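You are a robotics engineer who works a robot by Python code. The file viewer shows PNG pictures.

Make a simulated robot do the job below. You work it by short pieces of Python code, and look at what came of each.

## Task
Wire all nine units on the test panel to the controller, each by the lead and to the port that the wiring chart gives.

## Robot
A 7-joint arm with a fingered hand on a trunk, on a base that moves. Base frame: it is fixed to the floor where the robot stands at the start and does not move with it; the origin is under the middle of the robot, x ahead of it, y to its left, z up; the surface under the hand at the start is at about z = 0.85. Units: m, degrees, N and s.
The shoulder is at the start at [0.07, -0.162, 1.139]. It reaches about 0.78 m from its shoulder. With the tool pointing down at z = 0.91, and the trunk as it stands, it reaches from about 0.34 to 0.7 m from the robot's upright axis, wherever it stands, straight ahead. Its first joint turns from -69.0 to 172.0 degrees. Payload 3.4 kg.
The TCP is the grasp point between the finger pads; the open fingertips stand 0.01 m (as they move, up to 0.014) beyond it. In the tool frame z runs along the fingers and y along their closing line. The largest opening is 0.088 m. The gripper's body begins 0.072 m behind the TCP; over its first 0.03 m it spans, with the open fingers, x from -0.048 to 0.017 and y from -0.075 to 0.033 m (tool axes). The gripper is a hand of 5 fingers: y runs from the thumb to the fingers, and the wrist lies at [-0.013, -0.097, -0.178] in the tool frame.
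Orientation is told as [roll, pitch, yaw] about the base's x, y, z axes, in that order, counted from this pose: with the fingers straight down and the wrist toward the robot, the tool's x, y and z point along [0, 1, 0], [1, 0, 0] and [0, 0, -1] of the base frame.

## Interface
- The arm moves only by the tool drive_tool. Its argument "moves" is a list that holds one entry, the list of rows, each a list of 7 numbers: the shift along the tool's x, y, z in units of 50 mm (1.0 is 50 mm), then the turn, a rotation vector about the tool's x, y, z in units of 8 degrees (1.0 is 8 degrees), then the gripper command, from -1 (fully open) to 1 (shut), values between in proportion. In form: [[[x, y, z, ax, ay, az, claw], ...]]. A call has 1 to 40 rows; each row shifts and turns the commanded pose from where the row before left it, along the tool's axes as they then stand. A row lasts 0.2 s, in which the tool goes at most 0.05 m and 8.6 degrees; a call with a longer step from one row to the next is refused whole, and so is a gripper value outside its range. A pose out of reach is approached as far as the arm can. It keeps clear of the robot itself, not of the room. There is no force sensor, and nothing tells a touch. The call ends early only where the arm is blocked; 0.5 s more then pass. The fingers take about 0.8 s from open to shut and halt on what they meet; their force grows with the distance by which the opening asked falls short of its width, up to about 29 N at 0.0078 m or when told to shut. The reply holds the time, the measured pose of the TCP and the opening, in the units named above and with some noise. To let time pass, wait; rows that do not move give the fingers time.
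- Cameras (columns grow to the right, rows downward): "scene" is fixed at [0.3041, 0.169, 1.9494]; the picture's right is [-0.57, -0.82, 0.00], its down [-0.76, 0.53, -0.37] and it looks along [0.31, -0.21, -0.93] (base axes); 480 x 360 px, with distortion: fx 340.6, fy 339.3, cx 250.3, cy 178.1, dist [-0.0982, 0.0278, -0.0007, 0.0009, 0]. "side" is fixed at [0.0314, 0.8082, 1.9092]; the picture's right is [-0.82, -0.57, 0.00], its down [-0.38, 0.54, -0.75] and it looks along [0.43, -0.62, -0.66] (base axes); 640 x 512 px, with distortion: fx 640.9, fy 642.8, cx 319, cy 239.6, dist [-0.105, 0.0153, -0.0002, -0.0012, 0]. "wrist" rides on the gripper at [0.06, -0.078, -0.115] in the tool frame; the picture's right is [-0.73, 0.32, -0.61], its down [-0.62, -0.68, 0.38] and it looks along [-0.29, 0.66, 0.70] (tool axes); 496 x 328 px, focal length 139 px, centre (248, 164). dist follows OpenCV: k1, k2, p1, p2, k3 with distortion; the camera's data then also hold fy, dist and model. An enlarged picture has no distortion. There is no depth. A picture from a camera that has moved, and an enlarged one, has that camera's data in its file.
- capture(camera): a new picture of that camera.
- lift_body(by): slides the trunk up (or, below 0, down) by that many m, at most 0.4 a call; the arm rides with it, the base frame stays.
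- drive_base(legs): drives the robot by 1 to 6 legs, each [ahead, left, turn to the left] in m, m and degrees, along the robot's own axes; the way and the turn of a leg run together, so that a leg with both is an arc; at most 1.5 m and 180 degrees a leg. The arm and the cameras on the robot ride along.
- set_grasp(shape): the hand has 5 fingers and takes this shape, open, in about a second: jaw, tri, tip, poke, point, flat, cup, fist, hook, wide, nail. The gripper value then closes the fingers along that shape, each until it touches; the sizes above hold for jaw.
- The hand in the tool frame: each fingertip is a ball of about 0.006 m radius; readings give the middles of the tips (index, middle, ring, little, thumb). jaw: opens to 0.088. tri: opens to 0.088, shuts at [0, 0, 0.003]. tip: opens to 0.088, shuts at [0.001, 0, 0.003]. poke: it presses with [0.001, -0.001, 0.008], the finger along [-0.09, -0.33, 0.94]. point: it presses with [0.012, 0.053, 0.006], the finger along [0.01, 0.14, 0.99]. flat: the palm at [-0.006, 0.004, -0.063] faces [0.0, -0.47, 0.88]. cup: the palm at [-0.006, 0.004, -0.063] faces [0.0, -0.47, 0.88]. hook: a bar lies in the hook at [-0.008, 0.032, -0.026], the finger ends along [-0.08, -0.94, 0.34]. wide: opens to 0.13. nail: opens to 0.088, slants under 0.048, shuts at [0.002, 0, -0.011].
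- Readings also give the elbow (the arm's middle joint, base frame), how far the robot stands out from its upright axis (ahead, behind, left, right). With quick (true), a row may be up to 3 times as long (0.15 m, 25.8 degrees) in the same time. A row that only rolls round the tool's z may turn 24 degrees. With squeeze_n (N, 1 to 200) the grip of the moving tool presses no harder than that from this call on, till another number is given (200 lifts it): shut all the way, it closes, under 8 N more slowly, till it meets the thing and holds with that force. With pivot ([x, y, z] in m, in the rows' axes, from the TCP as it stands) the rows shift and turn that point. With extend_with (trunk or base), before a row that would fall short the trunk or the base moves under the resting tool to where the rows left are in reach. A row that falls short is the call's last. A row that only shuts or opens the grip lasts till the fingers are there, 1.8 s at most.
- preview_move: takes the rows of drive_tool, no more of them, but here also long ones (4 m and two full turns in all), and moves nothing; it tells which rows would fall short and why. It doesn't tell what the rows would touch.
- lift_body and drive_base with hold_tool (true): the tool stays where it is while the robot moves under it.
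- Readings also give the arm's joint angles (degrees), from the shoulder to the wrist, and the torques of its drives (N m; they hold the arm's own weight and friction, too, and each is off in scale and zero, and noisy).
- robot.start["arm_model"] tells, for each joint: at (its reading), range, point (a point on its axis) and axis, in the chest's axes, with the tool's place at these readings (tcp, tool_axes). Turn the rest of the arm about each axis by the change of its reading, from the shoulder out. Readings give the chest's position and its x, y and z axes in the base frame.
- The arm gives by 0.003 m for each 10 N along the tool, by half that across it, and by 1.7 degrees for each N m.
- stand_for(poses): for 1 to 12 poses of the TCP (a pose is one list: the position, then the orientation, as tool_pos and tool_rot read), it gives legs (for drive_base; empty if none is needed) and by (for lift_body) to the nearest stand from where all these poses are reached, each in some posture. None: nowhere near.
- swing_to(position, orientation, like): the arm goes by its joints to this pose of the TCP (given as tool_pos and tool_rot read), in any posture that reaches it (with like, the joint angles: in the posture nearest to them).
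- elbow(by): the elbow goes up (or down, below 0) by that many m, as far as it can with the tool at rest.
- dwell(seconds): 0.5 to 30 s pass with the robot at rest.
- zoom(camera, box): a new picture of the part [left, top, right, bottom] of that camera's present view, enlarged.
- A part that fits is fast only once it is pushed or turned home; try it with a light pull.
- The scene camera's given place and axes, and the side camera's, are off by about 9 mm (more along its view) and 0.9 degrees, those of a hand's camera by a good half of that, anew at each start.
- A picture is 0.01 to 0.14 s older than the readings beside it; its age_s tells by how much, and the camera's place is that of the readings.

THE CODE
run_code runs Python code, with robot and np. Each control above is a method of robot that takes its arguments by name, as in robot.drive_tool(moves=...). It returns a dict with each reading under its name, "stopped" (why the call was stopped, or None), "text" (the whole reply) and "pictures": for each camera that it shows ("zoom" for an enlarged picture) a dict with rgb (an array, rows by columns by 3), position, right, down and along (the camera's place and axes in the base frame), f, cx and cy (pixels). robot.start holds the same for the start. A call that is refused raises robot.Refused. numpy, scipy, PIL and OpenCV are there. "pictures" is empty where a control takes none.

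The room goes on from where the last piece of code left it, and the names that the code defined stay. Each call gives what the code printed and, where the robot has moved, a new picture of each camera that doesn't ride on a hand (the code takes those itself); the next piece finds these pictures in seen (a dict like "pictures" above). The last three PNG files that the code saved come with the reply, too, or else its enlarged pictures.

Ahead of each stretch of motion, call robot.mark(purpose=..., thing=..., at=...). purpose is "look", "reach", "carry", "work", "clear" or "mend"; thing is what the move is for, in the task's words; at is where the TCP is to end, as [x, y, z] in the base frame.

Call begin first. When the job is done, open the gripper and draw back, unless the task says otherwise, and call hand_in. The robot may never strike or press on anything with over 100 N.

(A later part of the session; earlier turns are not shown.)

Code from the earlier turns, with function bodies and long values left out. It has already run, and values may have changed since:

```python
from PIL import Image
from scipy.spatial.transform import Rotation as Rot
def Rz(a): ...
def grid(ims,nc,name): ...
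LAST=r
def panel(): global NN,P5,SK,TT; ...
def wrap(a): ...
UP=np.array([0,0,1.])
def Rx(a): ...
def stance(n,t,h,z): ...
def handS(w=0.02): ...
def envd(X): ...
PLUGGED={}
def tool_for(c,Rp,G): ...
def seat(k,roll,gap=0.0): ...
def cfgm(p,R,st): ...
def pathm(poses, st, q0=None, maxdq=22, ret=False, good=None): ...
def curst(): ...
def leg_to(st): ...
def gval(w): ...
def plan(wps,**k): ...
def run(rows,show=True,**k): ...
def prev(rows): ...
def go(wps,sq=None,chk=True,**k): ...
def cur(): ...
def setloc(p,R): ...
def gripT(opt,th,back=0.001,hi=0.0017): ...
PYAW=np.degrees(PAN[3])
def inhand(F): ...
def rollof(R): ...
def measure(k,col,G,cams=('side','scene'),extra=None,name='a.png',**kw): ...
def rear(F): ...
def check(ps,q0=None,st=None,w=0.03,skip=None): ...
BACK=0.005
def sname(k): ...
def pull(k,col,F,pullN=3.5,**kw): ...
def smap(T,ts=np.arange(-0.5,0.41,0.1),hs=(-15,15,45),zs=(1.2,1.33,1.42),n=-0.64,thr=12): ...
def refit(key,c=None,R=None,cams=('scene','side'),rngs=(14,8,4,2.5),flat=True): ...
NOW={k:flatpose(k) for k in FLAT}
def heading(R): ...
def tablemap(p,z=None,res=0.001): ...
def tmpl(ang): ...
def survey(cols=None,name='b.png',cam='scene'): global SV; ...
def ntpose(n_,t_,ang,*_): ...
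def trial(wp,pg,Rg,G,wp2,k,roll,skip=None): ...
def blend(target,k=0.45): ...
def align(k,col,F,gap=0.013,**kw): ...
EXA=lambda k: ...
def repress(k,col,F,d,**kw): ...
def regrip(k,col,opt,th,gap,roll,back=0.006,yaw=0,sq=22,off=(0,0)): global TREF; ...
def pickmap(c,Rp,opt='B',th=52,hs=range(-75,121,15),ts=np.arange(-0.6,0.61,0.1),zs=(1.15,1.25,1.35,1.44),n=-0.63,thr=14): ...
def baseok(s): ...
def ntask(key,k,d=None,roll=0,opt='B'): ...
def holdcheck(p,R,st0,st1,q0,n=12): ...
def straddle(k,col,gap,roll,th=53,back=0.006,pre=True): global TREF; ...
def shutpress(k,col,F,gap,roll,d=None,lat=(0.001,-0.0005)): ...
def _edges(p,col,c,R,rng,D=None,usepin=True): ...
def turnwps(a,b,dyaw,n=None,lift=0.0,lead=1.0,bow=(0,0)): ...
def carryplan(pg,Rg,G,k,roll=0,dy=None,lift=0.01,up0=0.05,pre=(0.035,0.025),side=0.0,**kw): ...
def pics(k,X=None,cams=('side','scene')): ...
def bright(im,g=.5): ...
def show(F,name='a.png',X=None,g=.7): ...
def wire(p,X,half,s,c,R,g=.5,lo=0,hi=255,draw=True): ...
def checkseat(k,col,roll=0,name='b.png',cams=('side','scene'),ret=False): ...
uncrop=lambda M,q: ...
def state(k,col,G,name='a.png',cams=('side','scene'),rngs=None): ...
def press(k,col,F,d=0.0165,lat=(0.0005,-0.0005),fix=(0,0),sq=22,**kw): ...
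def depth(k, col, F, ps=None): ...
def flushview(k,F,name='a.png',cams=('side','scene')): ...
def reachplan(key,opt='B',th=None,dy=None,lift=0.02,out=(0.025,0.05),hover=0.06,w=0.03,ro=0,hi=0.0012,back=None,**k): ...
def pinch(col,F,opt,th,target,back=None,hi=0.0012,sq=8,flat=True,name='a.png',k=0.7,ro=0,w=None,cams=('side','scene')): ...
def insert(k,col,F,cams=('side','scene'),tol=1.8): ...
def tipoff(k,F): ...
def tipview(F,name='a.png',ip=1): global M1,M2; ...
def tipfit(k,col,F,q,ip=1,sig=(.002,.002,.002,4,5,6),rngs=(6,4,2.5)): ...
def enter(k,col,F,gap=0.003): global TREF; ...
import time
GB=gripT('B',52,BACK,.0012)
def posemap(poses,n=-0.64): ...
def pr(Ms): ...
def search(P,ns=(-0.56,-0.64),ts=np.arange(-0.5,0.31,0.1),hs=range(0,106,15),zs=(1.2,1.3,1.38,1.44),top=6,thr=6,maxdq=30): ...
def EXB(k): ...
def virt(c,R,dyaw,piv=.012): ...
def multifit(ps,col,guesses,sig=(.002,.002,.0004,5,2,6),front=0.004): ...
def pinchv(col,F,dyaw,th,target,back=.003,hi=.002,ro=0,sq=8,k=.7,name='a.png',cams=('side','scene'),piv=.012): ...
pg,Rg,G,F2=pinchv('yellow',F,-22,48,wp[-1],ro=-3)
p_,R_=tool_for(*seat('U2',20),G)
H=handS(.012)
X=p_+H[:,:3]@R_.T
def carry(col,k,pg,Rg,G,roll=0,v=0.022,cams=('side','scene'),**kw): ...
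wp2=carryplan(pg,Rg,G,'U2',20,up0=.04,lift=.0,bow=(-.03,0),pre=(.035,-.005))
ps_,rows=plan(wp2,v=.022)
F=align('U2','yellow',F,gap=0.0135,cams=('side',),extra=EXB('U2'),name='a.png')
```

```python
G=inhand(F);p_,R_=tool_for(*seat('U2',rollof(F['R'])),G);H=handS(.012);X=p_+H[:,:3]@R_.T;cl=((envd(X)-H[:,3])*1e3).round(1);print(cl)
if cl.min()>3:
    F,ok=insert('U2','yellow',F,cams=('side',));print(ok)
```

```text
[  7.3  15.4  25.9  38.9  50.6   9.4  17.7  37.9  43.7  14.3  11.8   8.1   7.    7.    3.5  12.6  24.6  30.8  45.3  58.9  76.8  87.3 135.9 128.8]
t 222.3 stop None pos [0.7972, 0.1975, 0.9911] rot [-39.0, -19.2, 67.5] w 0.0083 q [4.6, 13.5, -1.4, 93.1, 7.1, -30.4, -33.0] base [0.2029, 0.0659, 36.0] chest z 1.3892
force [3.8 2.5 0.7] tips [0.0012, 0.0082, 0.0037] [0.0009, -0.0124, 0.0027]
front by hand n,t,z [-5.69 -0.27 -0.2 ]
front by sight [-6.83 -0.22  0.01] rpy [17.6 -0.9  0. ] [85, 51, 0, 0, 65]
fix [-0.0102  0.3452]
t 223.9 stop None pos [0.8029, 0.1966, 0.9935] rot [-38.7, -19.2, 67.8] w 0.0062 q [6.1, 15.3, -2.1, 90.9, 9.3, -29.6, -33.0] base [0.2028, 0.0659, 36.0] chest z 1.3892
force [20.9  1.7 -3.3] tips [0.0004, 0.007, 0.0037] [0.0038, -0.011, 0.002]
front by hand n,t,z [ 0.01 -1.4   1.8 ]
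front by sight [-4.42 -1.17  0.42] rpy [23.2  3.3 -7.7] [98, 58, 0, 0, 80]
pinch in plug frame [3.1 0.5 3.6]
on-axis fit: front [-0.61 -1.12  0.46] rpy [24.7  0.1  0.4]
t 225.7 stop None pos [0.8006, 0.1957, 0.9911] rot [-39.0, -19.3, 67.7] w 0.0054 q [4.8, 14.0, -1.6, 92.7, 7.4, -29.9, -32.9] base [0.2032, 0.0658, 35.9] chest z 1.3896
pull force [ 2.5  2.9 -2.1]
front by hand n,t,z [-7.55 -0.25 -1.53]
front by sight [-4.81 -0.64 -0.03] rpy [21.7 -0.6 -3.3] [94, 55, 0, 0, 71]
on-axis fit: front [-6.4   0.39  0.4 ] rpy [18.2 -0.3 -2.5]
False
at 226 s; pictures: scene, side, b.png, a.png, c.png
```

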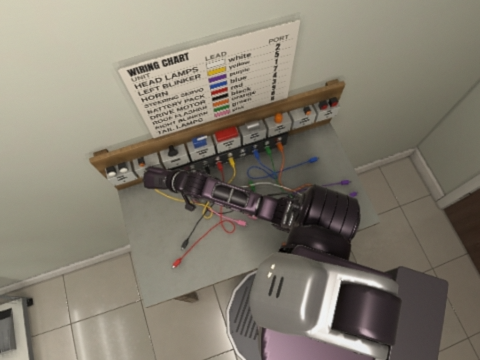

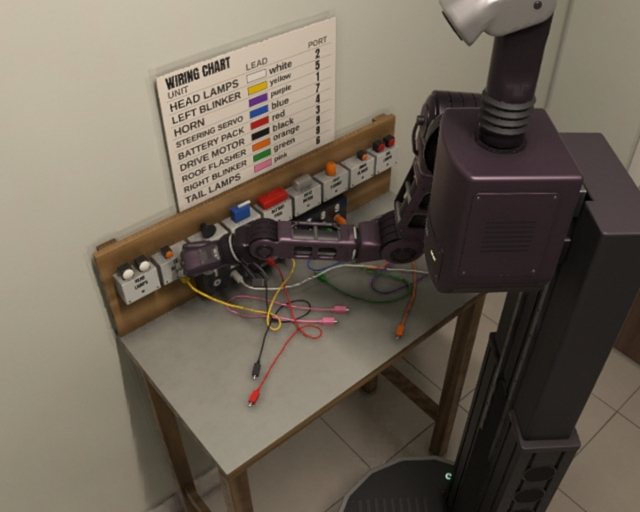

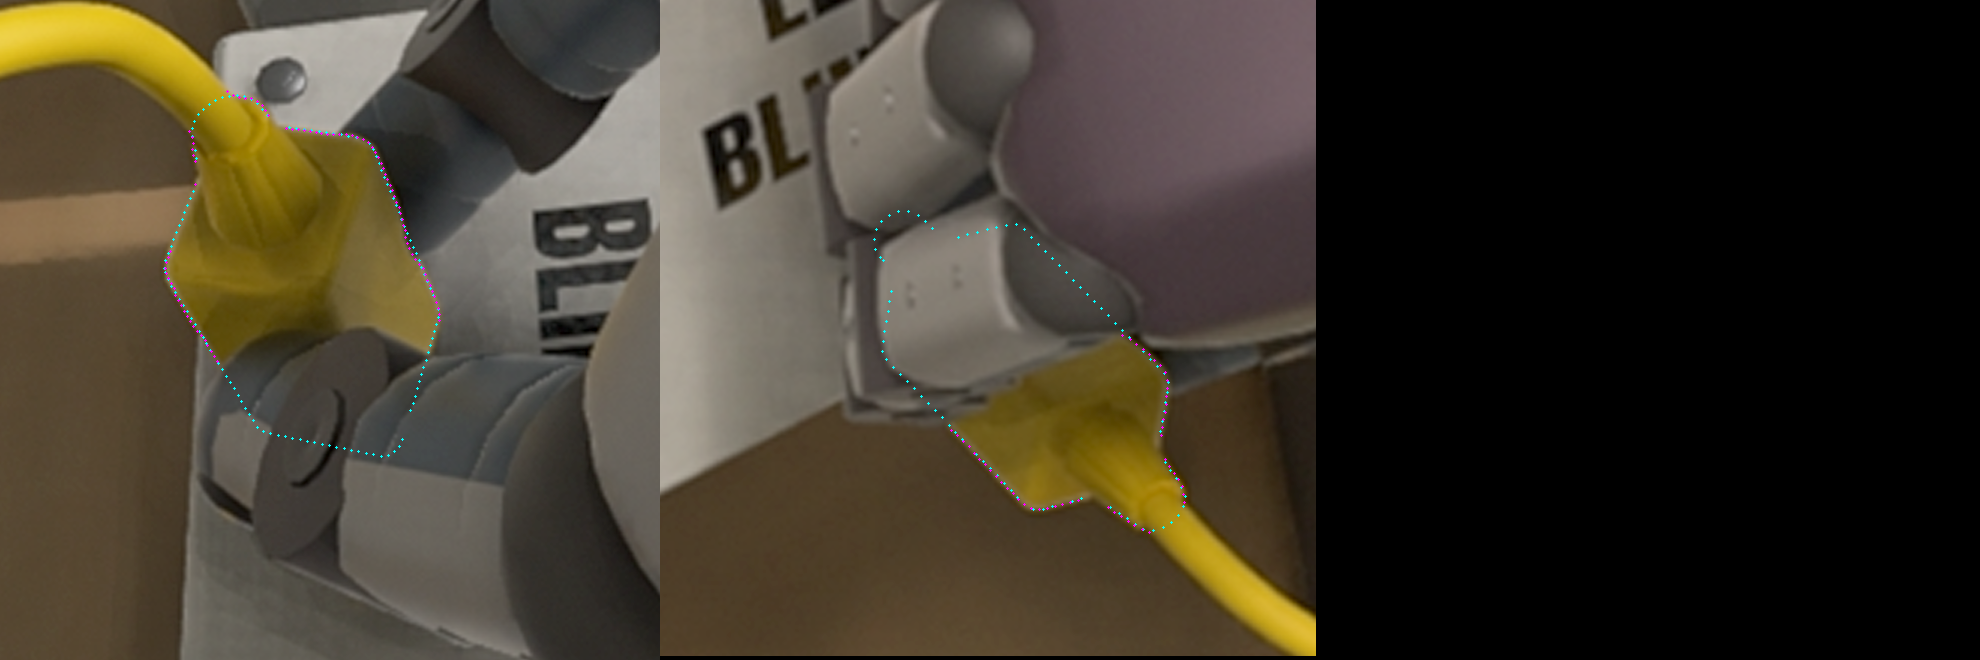

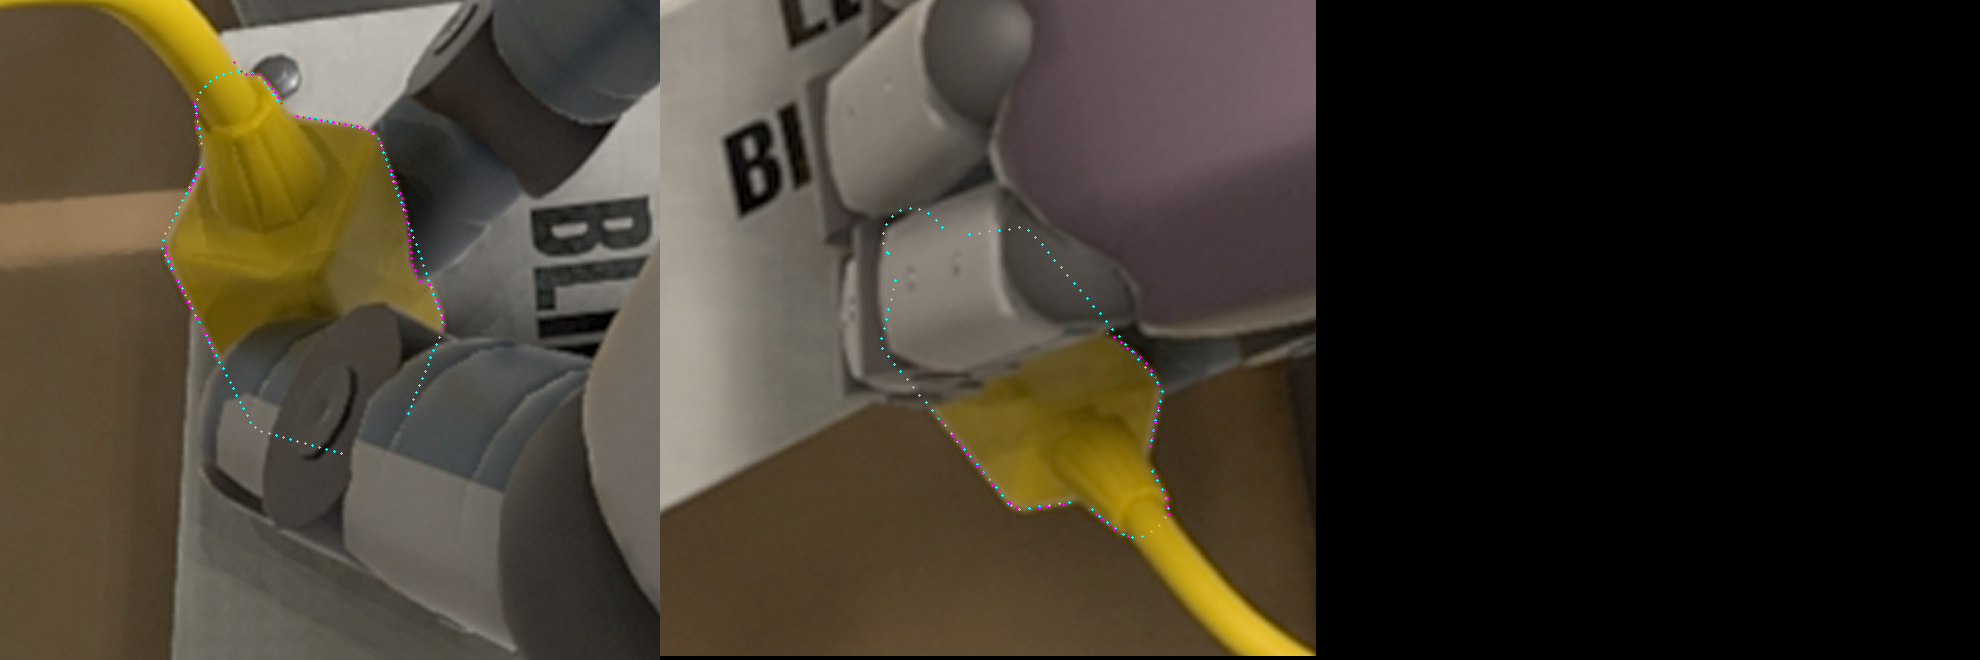

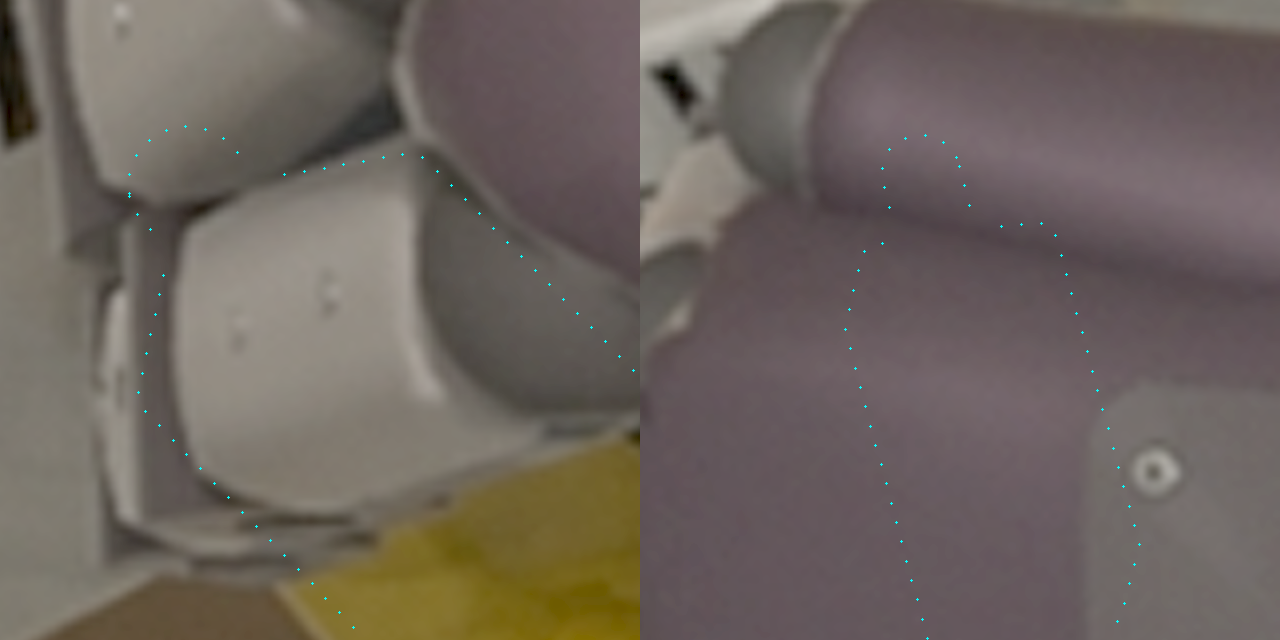

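```python
print(F['d'],F['rpy']);G=inhand(F);p_,R_=tool_for(*seat('U2',rollof(F['R'])),G);H=handS(.012);X=p_+H[:,:3]@R_.T;print(((envd(X)-H[:,3])*1e3).round(1))
G0=gripT('B',52,BACK,.0012);print(((G[0]-G0[0])@G0[1]*1e3).round(1),Rot.from_matrix(G0[1].T@G[1]).as_euler('xyz',degrees=True).round(1))
```

```text
[-4.8103 -0.6445 -0.0306] [21.7335 -0.6093 -3.2964]
[  5.3  13.3  24.   36.9  48.4   5.9  13.5  32.8  38.4  11.2  10.1   4.5   4.7   2.8   0.3   9.   20.7  26.3  38.4  50.4  66.7  75.9 127.2 120.3]
[-5.  -0.2 -1.6] [  1.7 -12.2   4. ]
at 226 s; pictures: none, as the robot has not moved
```

```python
robot.mark(purpose='mend',thing='half-inserted yellow plug at the left blinker',at=[float(a) for a in tool_for(*seat('U2',20),GB)[0]])
p,R=cur();run([[0,0,0,0,0,0,gval(.026)]],show=False);setloc(p,R)
F=straddle('U2','yellow',0.0047,20,th=54,back=0.0055,pre=[])
```

```text
rows 4 clear 0.0106 sphere 0 row 0 margin 36 [  1.  13.  -4.  90. -12. -16. -25.]
t 228.4 stop None pos [0.7924, 0.1959, 0.9888] rot [-53.6, -19.7, 74.4] w 0.0287 q [1.2, 9.7, -0.6, 90.4, -3.9, -16.0, -37.4] base [0.203, 0.0658, 36.0] chest z 1.3895
front by hand n,t,z [-5.76  1.19 -0.91]
front by sight [-4.78  0.14 -0.33] rpy [16.3 -4.4 -0.6] [85, 0, 0, 0, 0, 67]
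hand off plan [-1.  -1.2 -0.4]
at 228 s; pictures: scene, side, b.png
```

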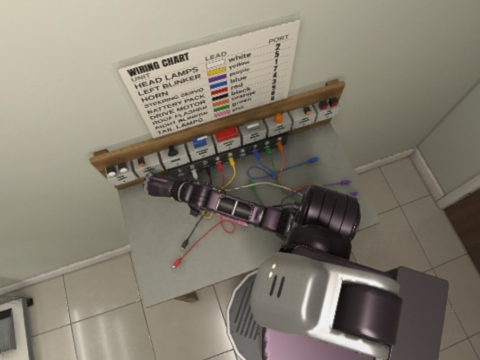

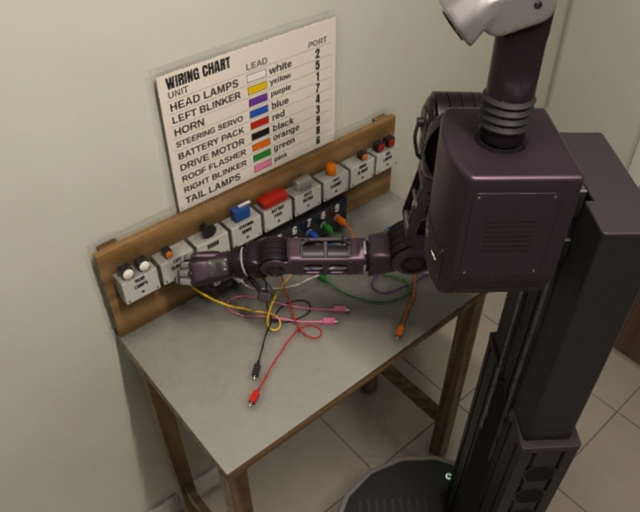

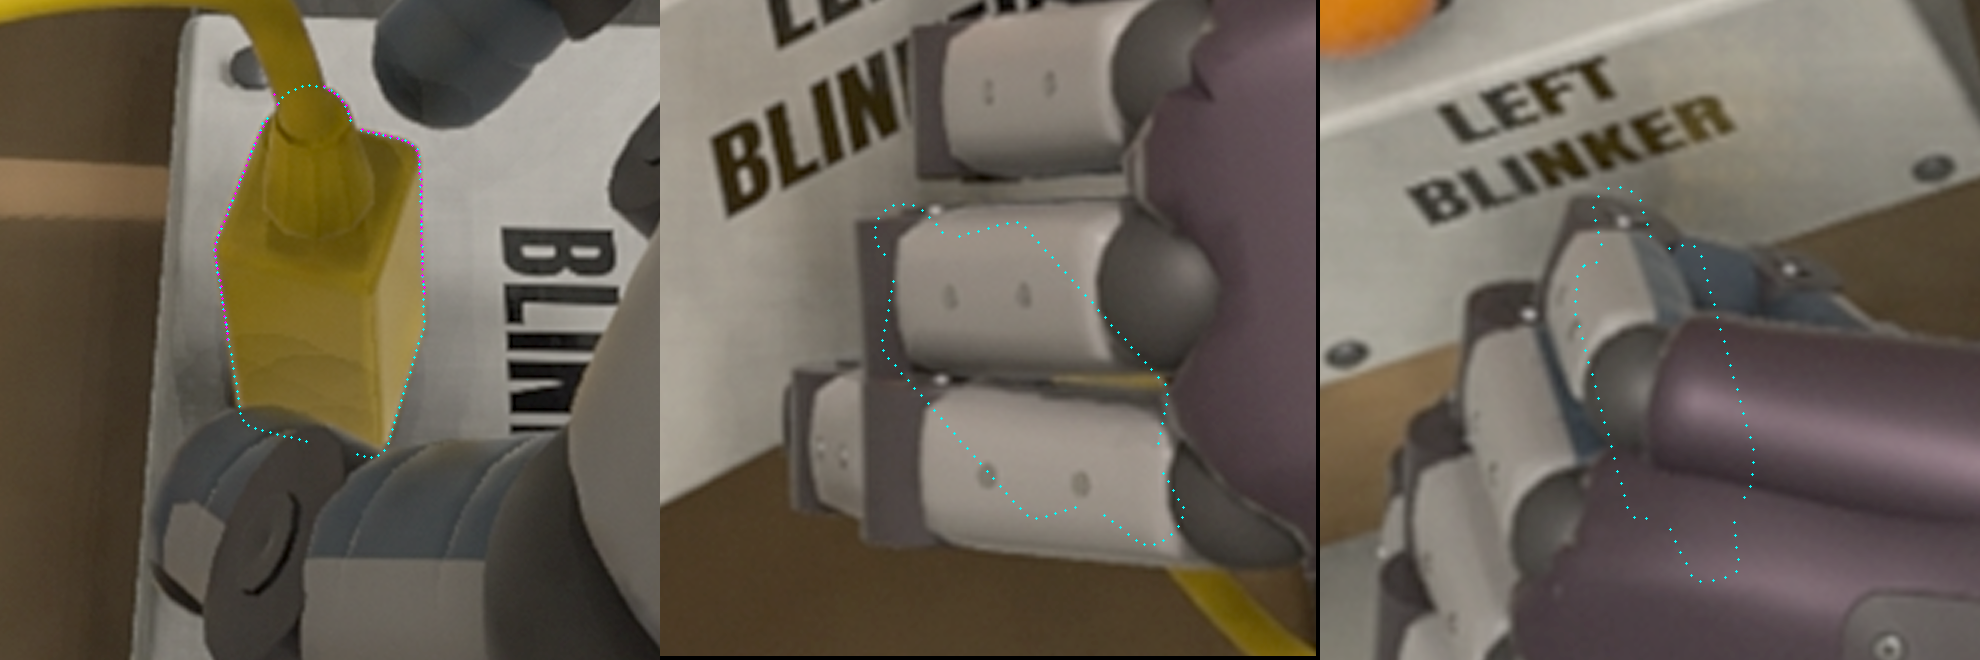

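```python
robot.mark(purpose='work',thing='plug of the yellow lead into the left blinker',at=[float(a) for a in tool_for(*seat('U2',20),GB)[0]])
F['e']=F['e']+UP*.0014
F=shutpress('U2','yellow',F,0.0047,18,d=0.0175,lat=(0.0016,-0.0002))
```

```text
t 231.2 stop None pos [0.8002, 0.1944, 0.9884] rot [-53.8, -19.7, 74.8] w 0.0079 q [2.8, 11.7, -1.3, 88.2, -2.4, -15.2, -36.8] base [0.2028, 0.0659, 36.0] chest z 1.39
force [13.4  3.8 -0.4] [0.0023, 0.0082, 0.004] [0.0006, -0.0112, 0.0018]
front by hand n,t,z [-0.76  0.36  2.09]
front by sight [-0.25 -0.28  0.19] rpy [18.1 -0.3  1.7] [85, 2, 0, 0, 0, 67]
at 231 s; pictures: scene, side, a.png
```

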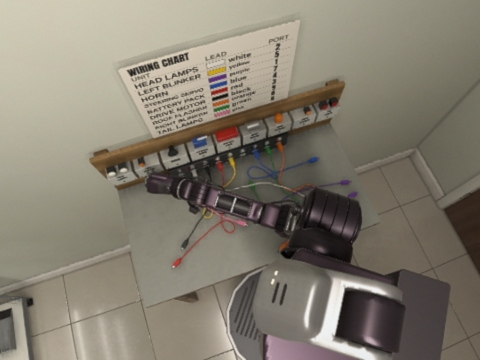

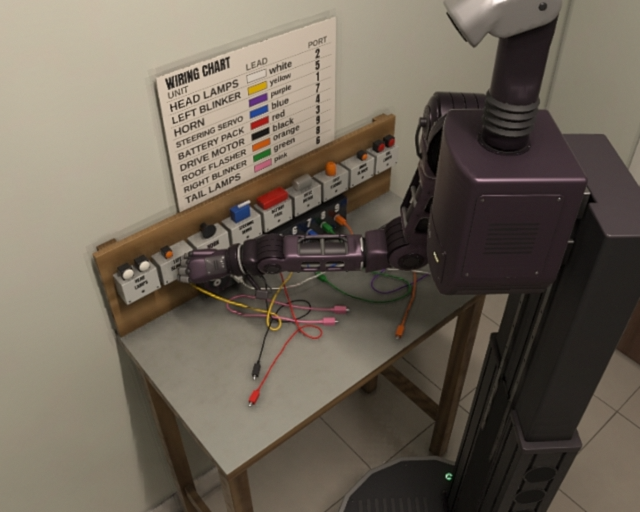

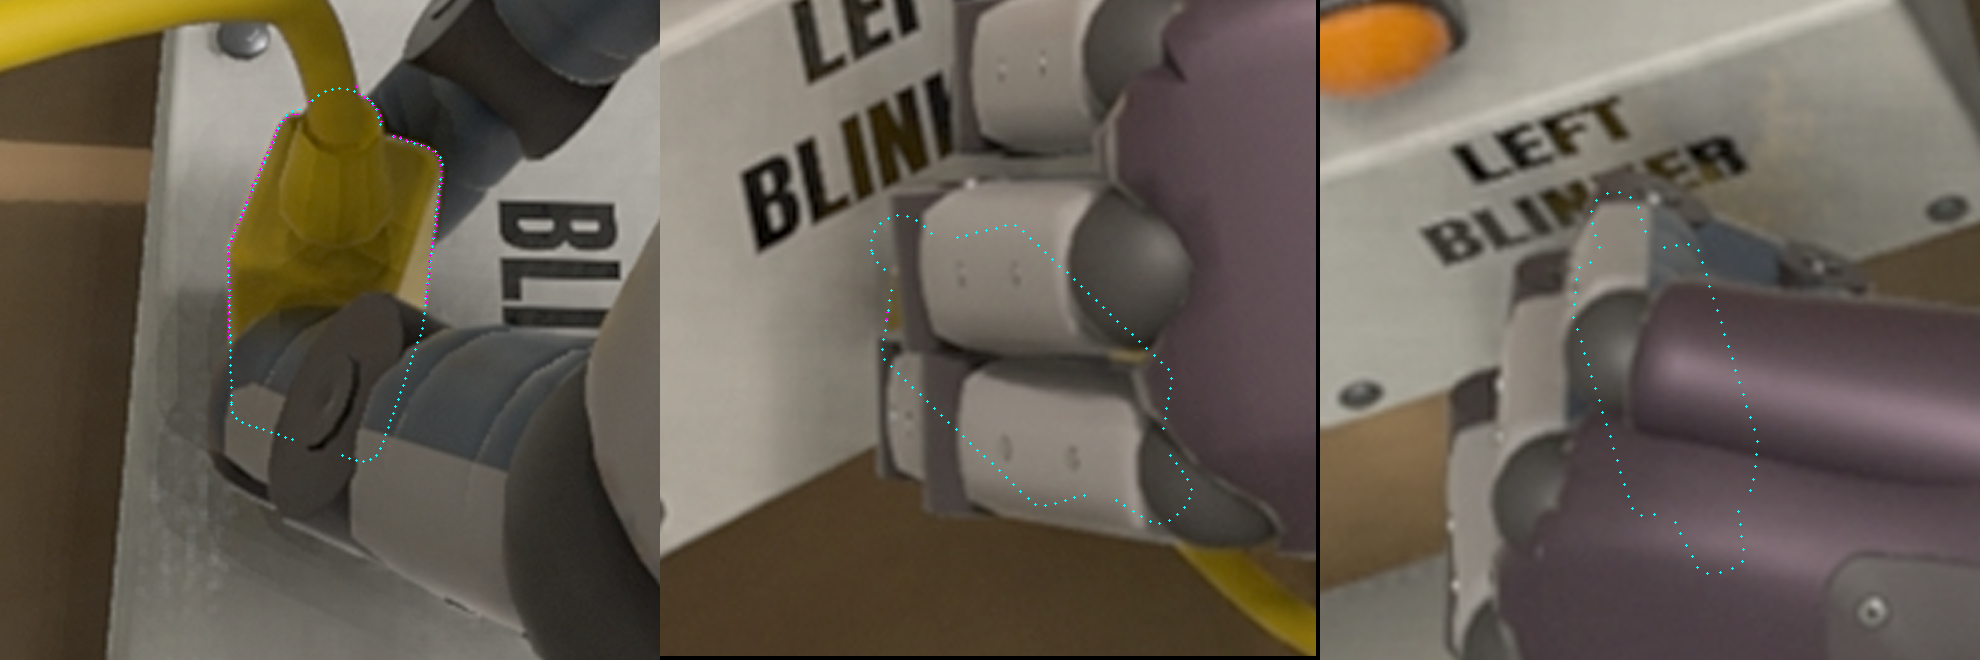

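```python
F=pull('U2','yellow',F,pullN=2.5,cams=('side',))
S=survey(['pink','red','orange','green','blue'],'b.png','side')
```

```text
t 232.3 stop None pos [0.7983, 0.1955, 0.9882] rot [-54.1, -19.8, 74.7] w 0.0072 q [2.1, 10.7, -0.8, 89.0, -3.5, -15.1, -37.1] base [0.2031, 0.0658, 36.0] chest z 1.3895
pull force [ 2.1  3.2 -1.7]
front by hand n,t,z [-1.97 -0.08 -0.67]
front by sight [-0.31 -0.21  0.1 ] rpy [17.4 -1.   1.5] [83, 7, 0, 0, 65]
pink [(np.float64(-0.203), np.float64(0.006), -126, 0.85), (np.float64(-0.219), np.float64(-0.039), -138, 0.84)]
red [(np.float64(-0.271), np.float64(-0.276), 120, 0.94), (np.float64(-0.227), np.float64(-0.091), -156, 0.59)]
orange [(np.float64(-0.336), np.float64(0.059), 120, 0.95), (np.float64(-0.328), np.float64(0.077), -72, 0.62)]
green [(np.float64(-0.106), np.float64(0.041), -6, 0.77)]
blue []
at 232 s; pictures: scene, side, a.png, b.png
```

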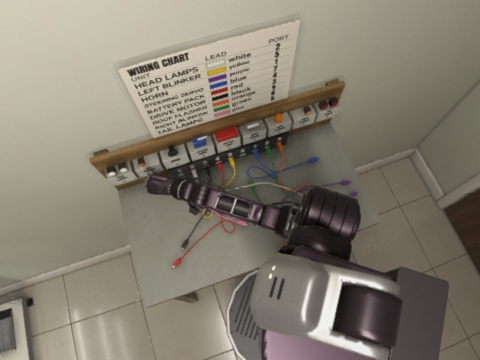

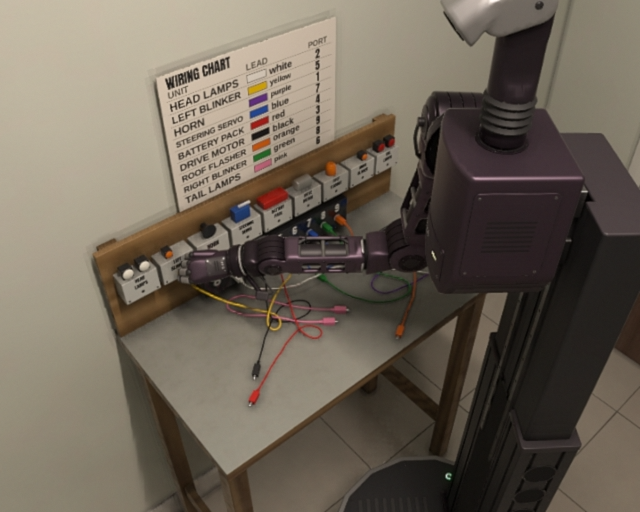

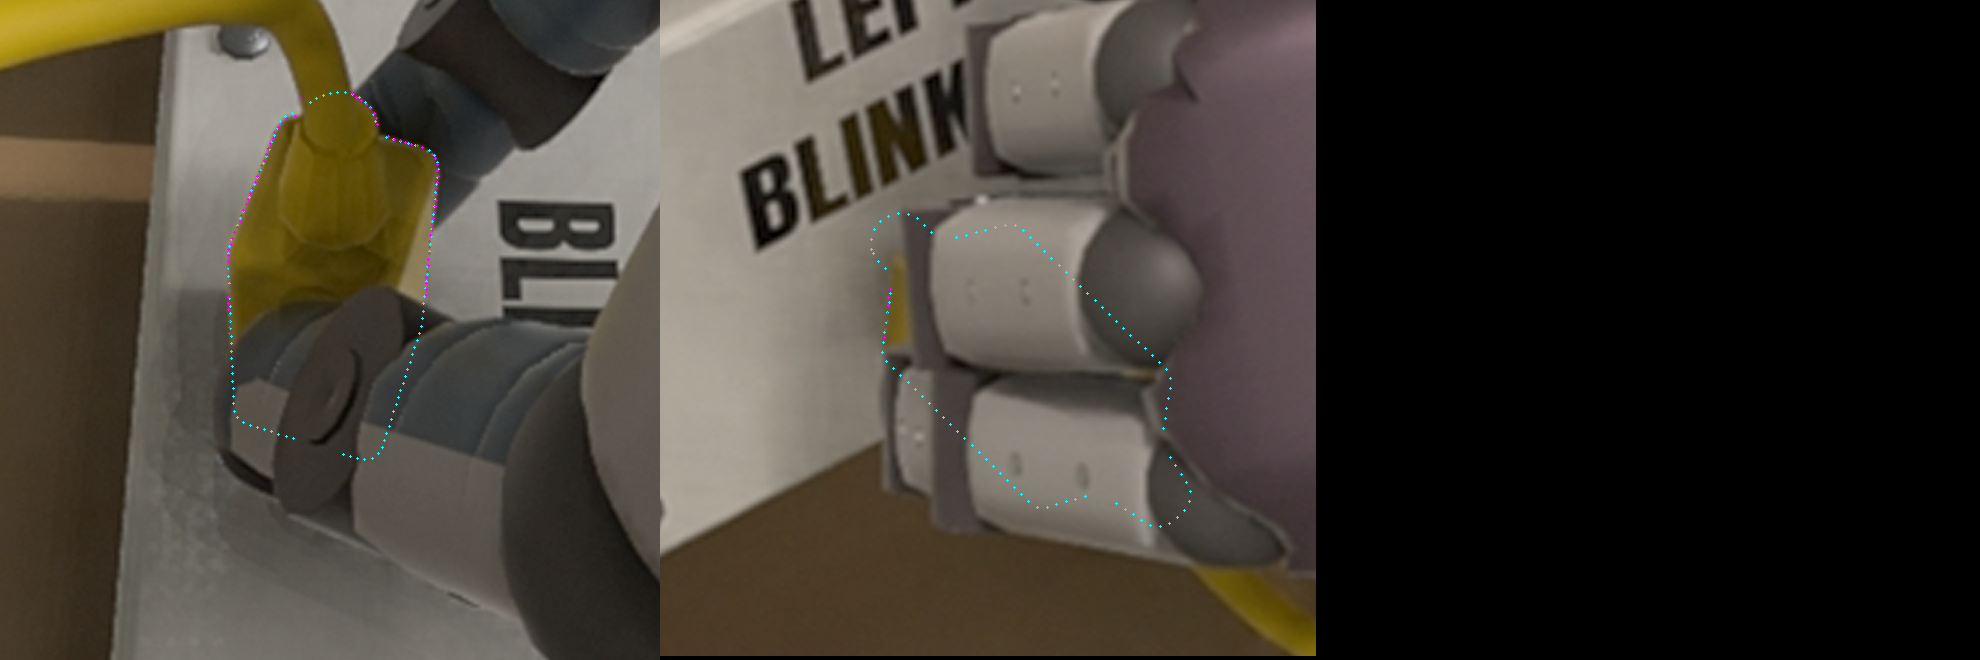

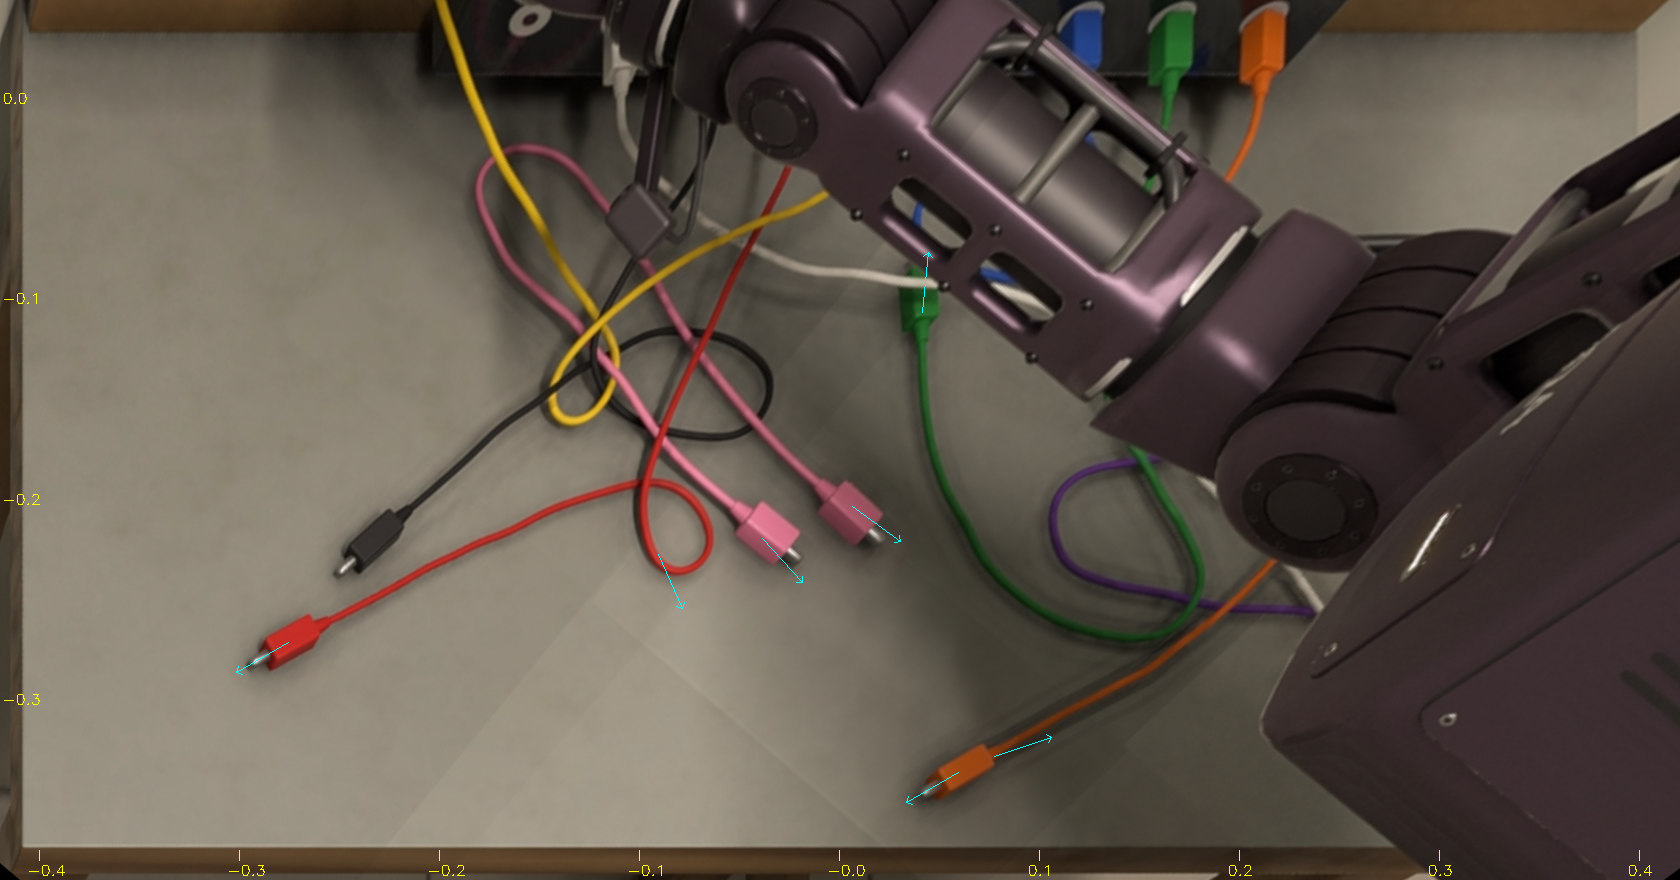

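```python
PLUGGED['U2']='yellow'
ims=refit(('pink',0),*ntpose(-0.203,0.006,-133),cams=('side',))+refit(('pink',1),*ntpose(-0.217,-0.037,-135),flat=False)+refit(('black',0),*ntpose(-0.222,-0.232,138))
grid(ims,5,'a.png')
def relyaw(R):return wrap(np.degrees(np.arctan2(R[1,0],R[0,0]))-PYAW)
for key in (('pink',0),('pink',1)):
    for ro in (-12,0):print(key,ro,search(ntask(key,'P6',None,ro),ts=np.arange(-0.5,0.11,0.05),hs=range(0,106,10),zs=(1.15,1.22,1.3,1.38)))
print('black',search(ntask(('black',0),'U6',None,0)))
print('red',search(ntask(('red',0),'U5',None,0)))
pr({key:posemap([tool_for(*NOW[key],GB)])[0] for key in [('pink',0),('pink',1),('black',0)]})
```

```text
('pink', 0) n,t,z [-0.2051  0.0062  0.8587] rpy [   0.2    0.7 -147.2] rel yaw -132 moved 2.2 [139]
('pink', 1) n,t,z [-0.2154 -0.0355  0.8591] rpy [  -0.2    2.4 -142.2] rel yaw -127 moved 2.2 [88, 136]
('black', 0) n,t,z [-0.2199 -0.2328  0.8595] rpy [  0.4   3.8 116. ] rel yaw 131 moved 2.4 [95, 137]
('pink', 0) -12 [(16, -0.64, np.float64(-0.35), 40, 1.15), (15, -0.64, np.float64(-0.4), 40, 1.15), (14, -0.64, np.float64(-0.4), 30, 1.15), (13, -0.64, np.float64(-0.35), 50, 1.22), (13, -0.64, np.float64(-0.35), 50, 1.15), (13, -0.64, np.float64(-0.35), 40, 1.22)]
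('pink', 0) 0 [(11, -0.64, np.float64(-0.35), 40, 1.15), (11, -0.64, np.float64(-0.35), 30, 1.15), (10, -0.64, np.float64(-0.3), 50, 1.15), (10, -0.64, np.float64(-0.3), 40, 1.15), (9, -0.64, np.float64(-0.2), 60, 1.38), (9, -0.64, np.float64(-0.25), 60, 1.3)]
('pink', 1) -12 [(13, -0.64, np.float64(-0.4), 40, 1.15), (12, -0.64, np.float64(-0.35), 50, 1.15), (11, -0.64, np.float64(-0.35), 40, 1.15), (11, -0.64, np.float64(-0.4), 30, 1.15), (10, -0.64, np.float64(-0.25), 70, 1.3), (10, -0.64, np.float64(-0.25), 50, 1.38)]
('pink', 1) 0 [(10, -0.64, np.float64(-0.35), 40, 1.15), (8, -0.64, np.float64(0.1), 90, 1.38), (7, -0.64, np.float64(0.05), 90, 1.38), (7, -0.64, np.float64(-0.2), 60, 1.38), (7, -0.64, np.float64(-0.35), 40, 1.22), (7, -0.64, np.float64(-0.35), 30, 1.15)]
black [(9, -0.56, np.float64(-0.1), 60, 1.38), (7, -0.56, np.float64(-0.1), 45, 1.38), (7, -0.56, np.float64(-0.1), 30, 1.3)]
red [(25, -0.56, np.float64(-0.1), 45, 1.38), (23, -0.56, np.float64(-0.0), 60, 1.38), (21, -0.56, np.float64(-0.1), 60, 1.44), (18, -0.56, np.float64(-0.1), 30, 1.38), (18, -0.64, np.float64(-0.0), 75, 1.3), (18, -0.64, np.float64(-0.1), 60, 1.3)]
     ('pink', 0)                            | ('pink', 1)                            | ('black', 0)                          
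     -6 -5 -4 -3 -2 -1  0  1  2  3  4  5  6 | -6 -5 -4 -3 -2 -1  0  1  2  3  4  5  6 | -6 -5 -4 -3 -2 -1  0  1  2  3  4  5  6
 -30  8  8  .  .  .  .  .  .  .  .  .  .  . | 15 12  .  .  .  .  .  .  .  .  .  .  . |  .  .  .  .  .  .  .  .  .  .  .  .  .
 -15 24 18  9  .  .  .  .  .  .  .  .  .  . | 26 23  .  .  .  .  .  .  .  .  .  .  . |  .  .  .  .  .  .  .  .  .  .  .  .  .
   0 33 23 14  .  .  .  .  .  .  .  .  .  . | 30 21  .  .  .  .  .  .  .  .  .  .  . |  .  .  .  .  .  .  .  .  .  .  .  .  .
  15 42 34 21 11  .  .  .  .  .  .  .  .  . | 35 29 23 14 10  .  .  .  .  .  .  .  . |  .  .  .  .  .  .  .  .  .  .  .  .  .
  30 45 40 28 25 20  .  .  .  .  .  .  .  . | 45 35 30 19 13  .  .  .  .  .  .  .  . |  .  .  .  .  .  .  .  .  .  .  .  .  .
  45 46 40 35 32 25 21  8  .  .  .  .  .  . | 40 38 33 24 17 15  .  .  .  .  .  .  . |  .  .  .  .  .  .  .  .  .  .  .  .  .
  60 42 41 37 31 30 26 16 10  .  .  .  .  . | 36 44 32 29 22 20 15 10  .  .  .  .  . |  .  .  .  .  .  .  .  .  .  .  .  .  .
  75  9 35 41 36 31 26 23 19  9  .  .  .  . | 37 31 43 34 25 25 22 17  .  .  .  .  . |  .  .  .  .  .  .  .  .  .  .  .  .  .
  90  . 25 35 43 40 28 28 26 17  .  .  .  . |  9 35 37 47 36 27 26 26 15  .  .  .  . |  .  .  .  .  .  .  .  .  .  .  .  .  .
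 105  .  . 24 42 41 42 31 28 21  .  .  .  . |  . 13 32 37 46 38 26 29 21  .  .  .  . |  .  .  .  .  .  .  .  .  .  .  .  .  .
at 232 s; pictures: a.png
```

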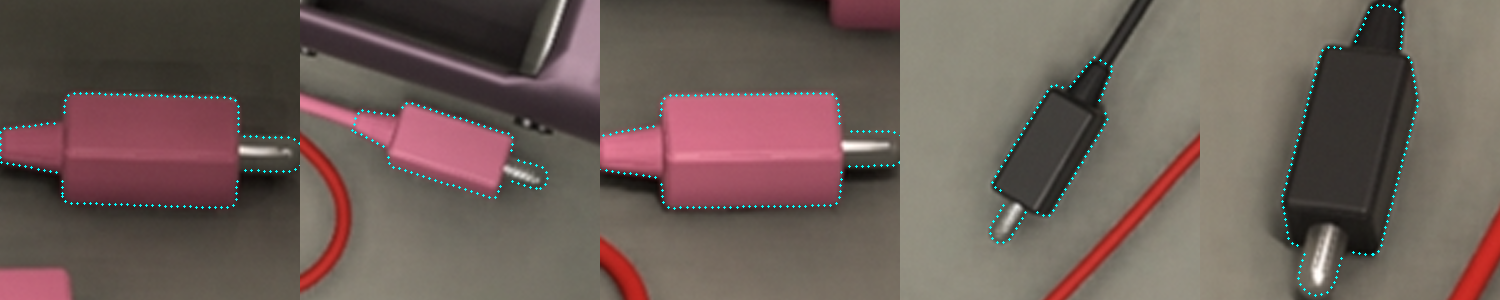

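```python
t0=time.time()
for key in (('pink',0),):
  for dyaw in (18,):
    NOW[('pink','v')]=virt(*NOW[key],dyaw)
    for ro in (-12,0):print(key,dyaw,ro,search(ntask(('pink','v'),'P6',None,ro),ns=(-0.57,-0.64,-0.72),ts=np.arange(-0.45,0.16,0.05),hs=range(10,106,10),zs=(1.15,1.25,1.33,1.4),top=14))
print(time.time()-t0)
P=ntask(('pink',0),'P6',None,-12)
for s in [(-0.64,-0.35,40,1.15),(-0.64,-0.35,50,1.22),(-0.64,-0.2,60,1.38)]:
    m,qs=pathm(P,stance(*s),maxdq=30,ret=True);print(s,m)
    if qs is not None:print(qs[::2].round().astype(int))
print([ (j['range']) for j in robot.start['arm_model']['joints']] if 'joints' in robot.start['arm_model'] else robot.start['arm_model'])
```

```text
('pink', 0) 18 -12 [(29, -0.72, np.float64(-0.0), 90, 1.33), (28, -0.72, np.float64(0.05), 90, 1.33), (26, -0.72, np.float64(0.1), 90, 1.33), (26, -0.72, np.float64(0.05), 100, 1.33), (26, -0.72, np.float64(-0.05), 80, 1.33), (25, -0.72, np.float64(0.1), 100, 1.33), (23, -0.72, np.float64(-0.0), 100, 1.33), (22, -0.72, np.float64(0.15), 100, 1.33), (22, -0.72, np.float64(0.15), 90, 1.33), (22, -0.72, np.float64(-0.0), 80, 1.33), (21, -0.72, np.float64(0.1), 100, 1.25), (21, -0.72, np.float64(-0.05), 90, 1.33), (20, -0.72, np.float64(0.15), 90, 1.25), (20, -0.72, np.float64(0.15), 80, 1.33)]
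('pink', 0) 18 0 [(27, -0.72, np.float64(0.15), 100, 1.25), (25, -0.72, np.float64(0.1), 100, 1.33), (25, -0.72, np.float64(0.1), 100, 1.25), (23, -0.72, np.float64(0.15), 90, 1.25), (23, -0.72, np.float64(0.05), 100, 1.33), (22, -0.72, np.float64(0.15), 100, 1.33), (22, -0.72, np.float64(0.05), 100, 1.25), (22, -0.72, np.float64(-0.0), 90, 1.33), (21, -0.72, np.float64(0.1), 90, 1.25), (21, -0.72, np.float64(-0.0), 100, 1.25), (21, -0.72, np.float64(-0.05), 90, 1.25), (20, -0.72, np.float64(-0.0), 90, 1.25), (20, -0.72, np.float64(-0.1), 80, 1.25), (20, -0.72, np.float64(-0.15), 70, 1.25)]
27.633437871932983
(-0.64, -0.35, 40, 1.15) 16.38355276528847
[[ -47  124  -34  114   67  -64  114]
 [ -32  130  -46  122   56  -63  111]
 [ -29  129  -55  127   27  -61  114]
 [ -27  129  -66  126   -4  -60  120]
 [ -22  126  -77  119  -35  -58  123]
 [ -15  121  -86  106  -66  -57  130]
 [  -6  115  -92   86  -97  -60  141]
 [  -9  107  -84   62 -113  -65  156]]
(-0.64, -0.35, 50, 1.22) 12.734467679170223
[[  33    7  103  103  -67  -46  -27]
 [  30    7   97  114  -49  -55  -48]
 [  23    6  100  118  -20  -59  -74]
 [ -10    7   87  117    8  -66  -64]
 [ -18   12   91  109   35  -65  -87]
 [ -32   19   89   94   64  -62 -108]
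 [ -44   31   83   72   93  -65 -136]
 [ -49   50   71   43  116  -67 -159]]
(-0.64, -0.2, 60, 1.38) 8.166627334728389
[[  44    9  133   75   42   27 -134]
 [  54    9  138   92   38    7 -145]
 [  49    4  135   98   18  -15 -130]
 [  40    3  133  100   25  -37 -141]
 [  31    5  131   97   29  -58 -149]
 [  14    7  120   88   37  -70 -151]
 [  -9   13  101   72   58  -71 -155]
 [ -24   29   76   48   88  -59 -164]]
{'at': [-15.85, 137.75, 38.85, 87.59, 119.42, -69.7, 27.73], 'range': [[-66.0, 170.0], [-23.0, 147.0], [-147.0, 147.0], [2.0, 144.0], [-164.0, 164.0], [-81.0, 81.0], [-172.0, 172.0]], 'point': [[0.0696, -0.093, 0.0002], [0.0696, -0.1595, 0.0003], [0.0883, -0.2217, 0.0664], [0.1566, -0.3536, 0.2262], [0.2342, -0.3368, 0.2649], [0.389, -0.2594, 0.3043], [0.4221, -0.2596, 0.2604]], 'axis': [[0.0, -1.0, 0.0019], [-0.9621, 0.0005, 0.2728], [0.2019, -0.671, 0.7134], [-0.4606, 0.5778, 0.6738], [0.872, 0.4361, 0.2222], [0.3704, -0.8848, 0.2828], [0.6025, -0.0028, -0.7981]], 'slides': [False, False, False, False, False, False, False], 'tcp': [0.486, -0.2474, 0.1266], 'tool_axes': [[0.0011, 1.0, -0.0027], [1.0, -0.0011, 0.0009], [0.0009, -0.0028, -1.0]]}
at 232 s; pictures: none, as the robot has not moved
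```

```python
t0=time.time()
RES={}
kw=dict(ns=(-0.68,-0.73,-0.78),ts=np.arange(-0.2,0.31,0.05),hs=range(60,126,10),zs=(1.17,1.25,1.33,1.4),top=0,thr=8)
for key,k,ro in ((('pink',0),'P6',-10),(('pink',1),'P6',-10),(('pink',0),'U9',-15),(('pink',1),'U9',-15)):
    RES[key,k]=search(ntask(key,k,None,ro),**kw);print(key,k,[(a,b,float(c),d,e) for a,b,c,d,e in RES[key,k][:10]],round(time.time()-t0))
```

```text
('pink', 0) P6 [(25, -0.73, -0.05, 80, 1.33), (25, -0.78, -0.05, 80, 1.25), (25, -0.78, -0.1, 60, 1.25), (24, -0.78, -0.05, 70, 1.25), (24, -0.78, -0.1, 70, 1.25), (24, -0.78, -0.15, 60, 1.25), (23, -0.73, -0.1, 70, 1.33), (23, -0.73, -0.15, 70, 1.25), (23, -0.73, -0.2, 60, 1.25), (22, -0.73, -0.0, 90, 1.25)] 14
('pink', 1) P6 [(25, -0.73, -0.05, 80, 1.33), (25, -0.78, -0.15, 60, 1.25), (24, -0.78, -0.0, 90, 1.25), (24, -0.78, -0.05, 80, 1.25), (24, -0.78, -0.1, 70, 1.25), (23, -0.73, -0.0, 80, 1.33), (23, -0.78, -0.0, 80, 1.25), (22, -0.73, -0.0, 100, 1.25), (22, -0.73, -0.0, 90, 1.33), (22, -0.78, -0.05, 70, 1.25)] 27
('pink', 0) U9 [(12, -0.68, 0.1, 90, 1.33), (11, -0.68, 0.15, 90, 1.33), (11, -0.68, 0.1, 80, 1.33), (11, -0.68, 0.05, 70, 1.33), (10, -0.68, 0.15, 100, 1.33), (9, -0.73, 0.15, 90, 1.25), (9, -0.73, 0.05, 70, 1.25), (9, -0.73, -0.0, 60, 1.25), (8, -0.68, 0.05, 60, 1.33), (8, -0.68, -0.0, 60, 1.33)] 30
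('pink', 1) U9 [(9, -0.68, 0.15, 100, 1.33), (9, -0.73, 0.15, 90, 1.25), (9, -0.73, 0.1, 80, 1.25), (9, -0.73, 0.05, 70, 1.25), (9, -0.73, -0.0, 60, 1.25), (8, -0.68, 0.15, 90, 1.33), (8, -0.68, 0.1, 80, 1.33), (8, -0.68, -0.0, 60, 1.33)] 32
at 232 s; pictures: none, as the robot has not moved
```

```python
for key in (('pink',0),('pink',1)):
  P=ntask(key,'P6',None,-10)
  for s in [(-0.73,-0.05,80,1.33),(-0.72,0.0,85,1.33)]:
    m,qs=pathm(P,stance(*s),maxdq=30,ret=True);print(key,s,m)
    if qs is not None:print(qs[::2].round().astype(int))
print(LAST.keys());print({k:LAST[k] for k in LAST if 'stand' in k or 'out' in k})
print(leg_to(stance(-0.73,-0.05,80,1.33)))
```

```text
('pink', 0) (-0.73, -0.05, 80, 1.33) 25.339379989457328
[[  41   21  122   62 -122  -55   37]
 [  43   14  113   81 -106  -48   13]
 [  36    7  108   91  -77  -37  -18]
 [  30    5  110   97  -33  -32  -65]
 [  22    6  112   98    4  -43 -102]
 [   4    9  106   91   29  -54 -114]
 [ -20   15   92   77   60  -53 -126]
 [ -26   31   88   50   78  -54 -146]]
('pink', 0) (-0.72, 0.0, 85, 1.33) 22.628798236594797
[[  43   22  124   61 -125  -58   41]
 [  45   15  115   80 -111  -50   18]
 [  36    6  107   91  -82  -41  -10]
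 [  30    3  109   98  -43  -33  -53]
 [  25    5  113  100   -1  -41  -98]
 [  10    7  110   95   24  -54 -115]
 [ -12   12  101   83   50  -58 -126]
 [ -22   26   95   59   68  -56 -140]]
('pink', 1) (-0.73, -0.05, 80, 1.33) 25.18175684109554
[[  45   15  119   67 -124  -53   38]
 [  46    8  111   85 -108  -45   13]
 [  39    3  108   95  -72  -32  -26]
 [  31    2  110  100  -21  -34  -79]
 [  22    7  114   98   13  -49 -115]
 [  -5   10  101   87   40  -55 -118]
 [ -28   22   87   65   77  -55 -139]]
('pink', 1) (-0.72, 0.0, 85, 1.33) 23.963491856750053
[[  47   17  122   65 -127  -57   42]
 [  49    9  113   84 -113  -48   19]
 [  41    3  110   94  -81  -33  -17]
 [  33    2  111  100  -29  -32  -71]
 [  25    5  115  100    9  -46 -112]
 [   1    8  106   92   34  -57 -118]
 [ -23   17   93   73   67  -57 -134]]
dict_keys(['stopped', 'text', 't', 'tool_pos', 'tool_rot', 'width', 'shape', 'fingertips', 'joint angles', 'joint torques', 'elbow', "joints allow a turn about the tool's z of", 'trunk travel left (down, up)', 'robot x, y, heading', 'stands out', 'chest position', 'chest axes', 'pictures'])
{"joints allow a turn about the tool's z of": [30.0, -190.0], 'stands out': [0.572, 0.261, 0.261, 0.27]}
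[-0.004992351972310782, 0.1857128624089592, 28.812045085504195]
at 232 s; pictures: none, as the robot has not moved
```

```python
S1=stance(-0.73,-0.05,80,1.39);st0=curst();p,R=cur()
def hpose(n_,t_,z_,yaw,roll=0,G=None):
    X=P5+n_*NN+t_*TT;X[2]=z_;return tool_for(X,Rz(PYAW+yaw)@Rx(roll),GB if G is None else G)
for n_,t_,z_,yaw,ro in [(-.11,-.1,1.03,-15,0),(-.11,-.05,1.03,-30,0),(-.11,-.15,1.03,-30,0),(-.11,-.05,1.03,-45,0),(-.14,-.1,1.03,0,0),(-.1,0,1.03,-60,0),(-.11,-.05,1.03,-30,-15)]:
    Hp=hpose(n_,t_,z_,yaw,ro);ps_,rows=plan([(p-NN*.03+UP*.02,R,gval(.024)),Hp]);m,qs=pathm([(a,b) for a,b,g in ps_],st0,q0=np.array(LAST['joint angles']),maxdq=25,ret=True,good=20)
    if qs is None:print((n_,t_,z_,yaw),'no');continue
    print((n_,t_,z_,yaw,ro),round(m),qs[-1].round(),prev(rows)[:40],holdcheck(*Hp,st0,S1,qs[-1]))
    Q,mm=cfgm(*Hp,S1);Q=Q.reshape(-1,7);mm=mm.ravel();print('    q3 range',Q[mm>8][:,2].min().round(),Q[mm>8][:,2].max().round()) if (mm>8).any() else None
```

```text
(-0.11, -0.1, 1.03, -15, 0) 12 [-23.  13.  -2. 132. -23. -57. -26.] every row is in reach (13, array([-52.,  24.,  48., 109.,  10., -29., -18.]))
    q3 range -136.0 120.0
(-0.11, -0.05, 1.03, -30, 0) 11 [-25.  13.  -2. 133. -34. -66. -13.] every row is in reach (11, array([-53.,  22.,  49., 111.,  -3., -39.,  -1.]))
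    q3 range -135.0 117.0
(-0.11, -0.15, 1.03, -30) no
(-0.11, -0.05, 1.03, -45) no
(-0.14, -0.1, 1.03, 0, 0) 8 [-30.  31.  -9. 136. -19. -50. -16.] every row is in reach (9, array([-57.,  20.,  51., 109.,  51., -19., -64.]))
    q3 range -138.0 70.0
(-0.1, 0, 1.03, -60) no
(-0.11, -0.05, 1.03, -30) no
at 232 s; pictures: scene, side
```

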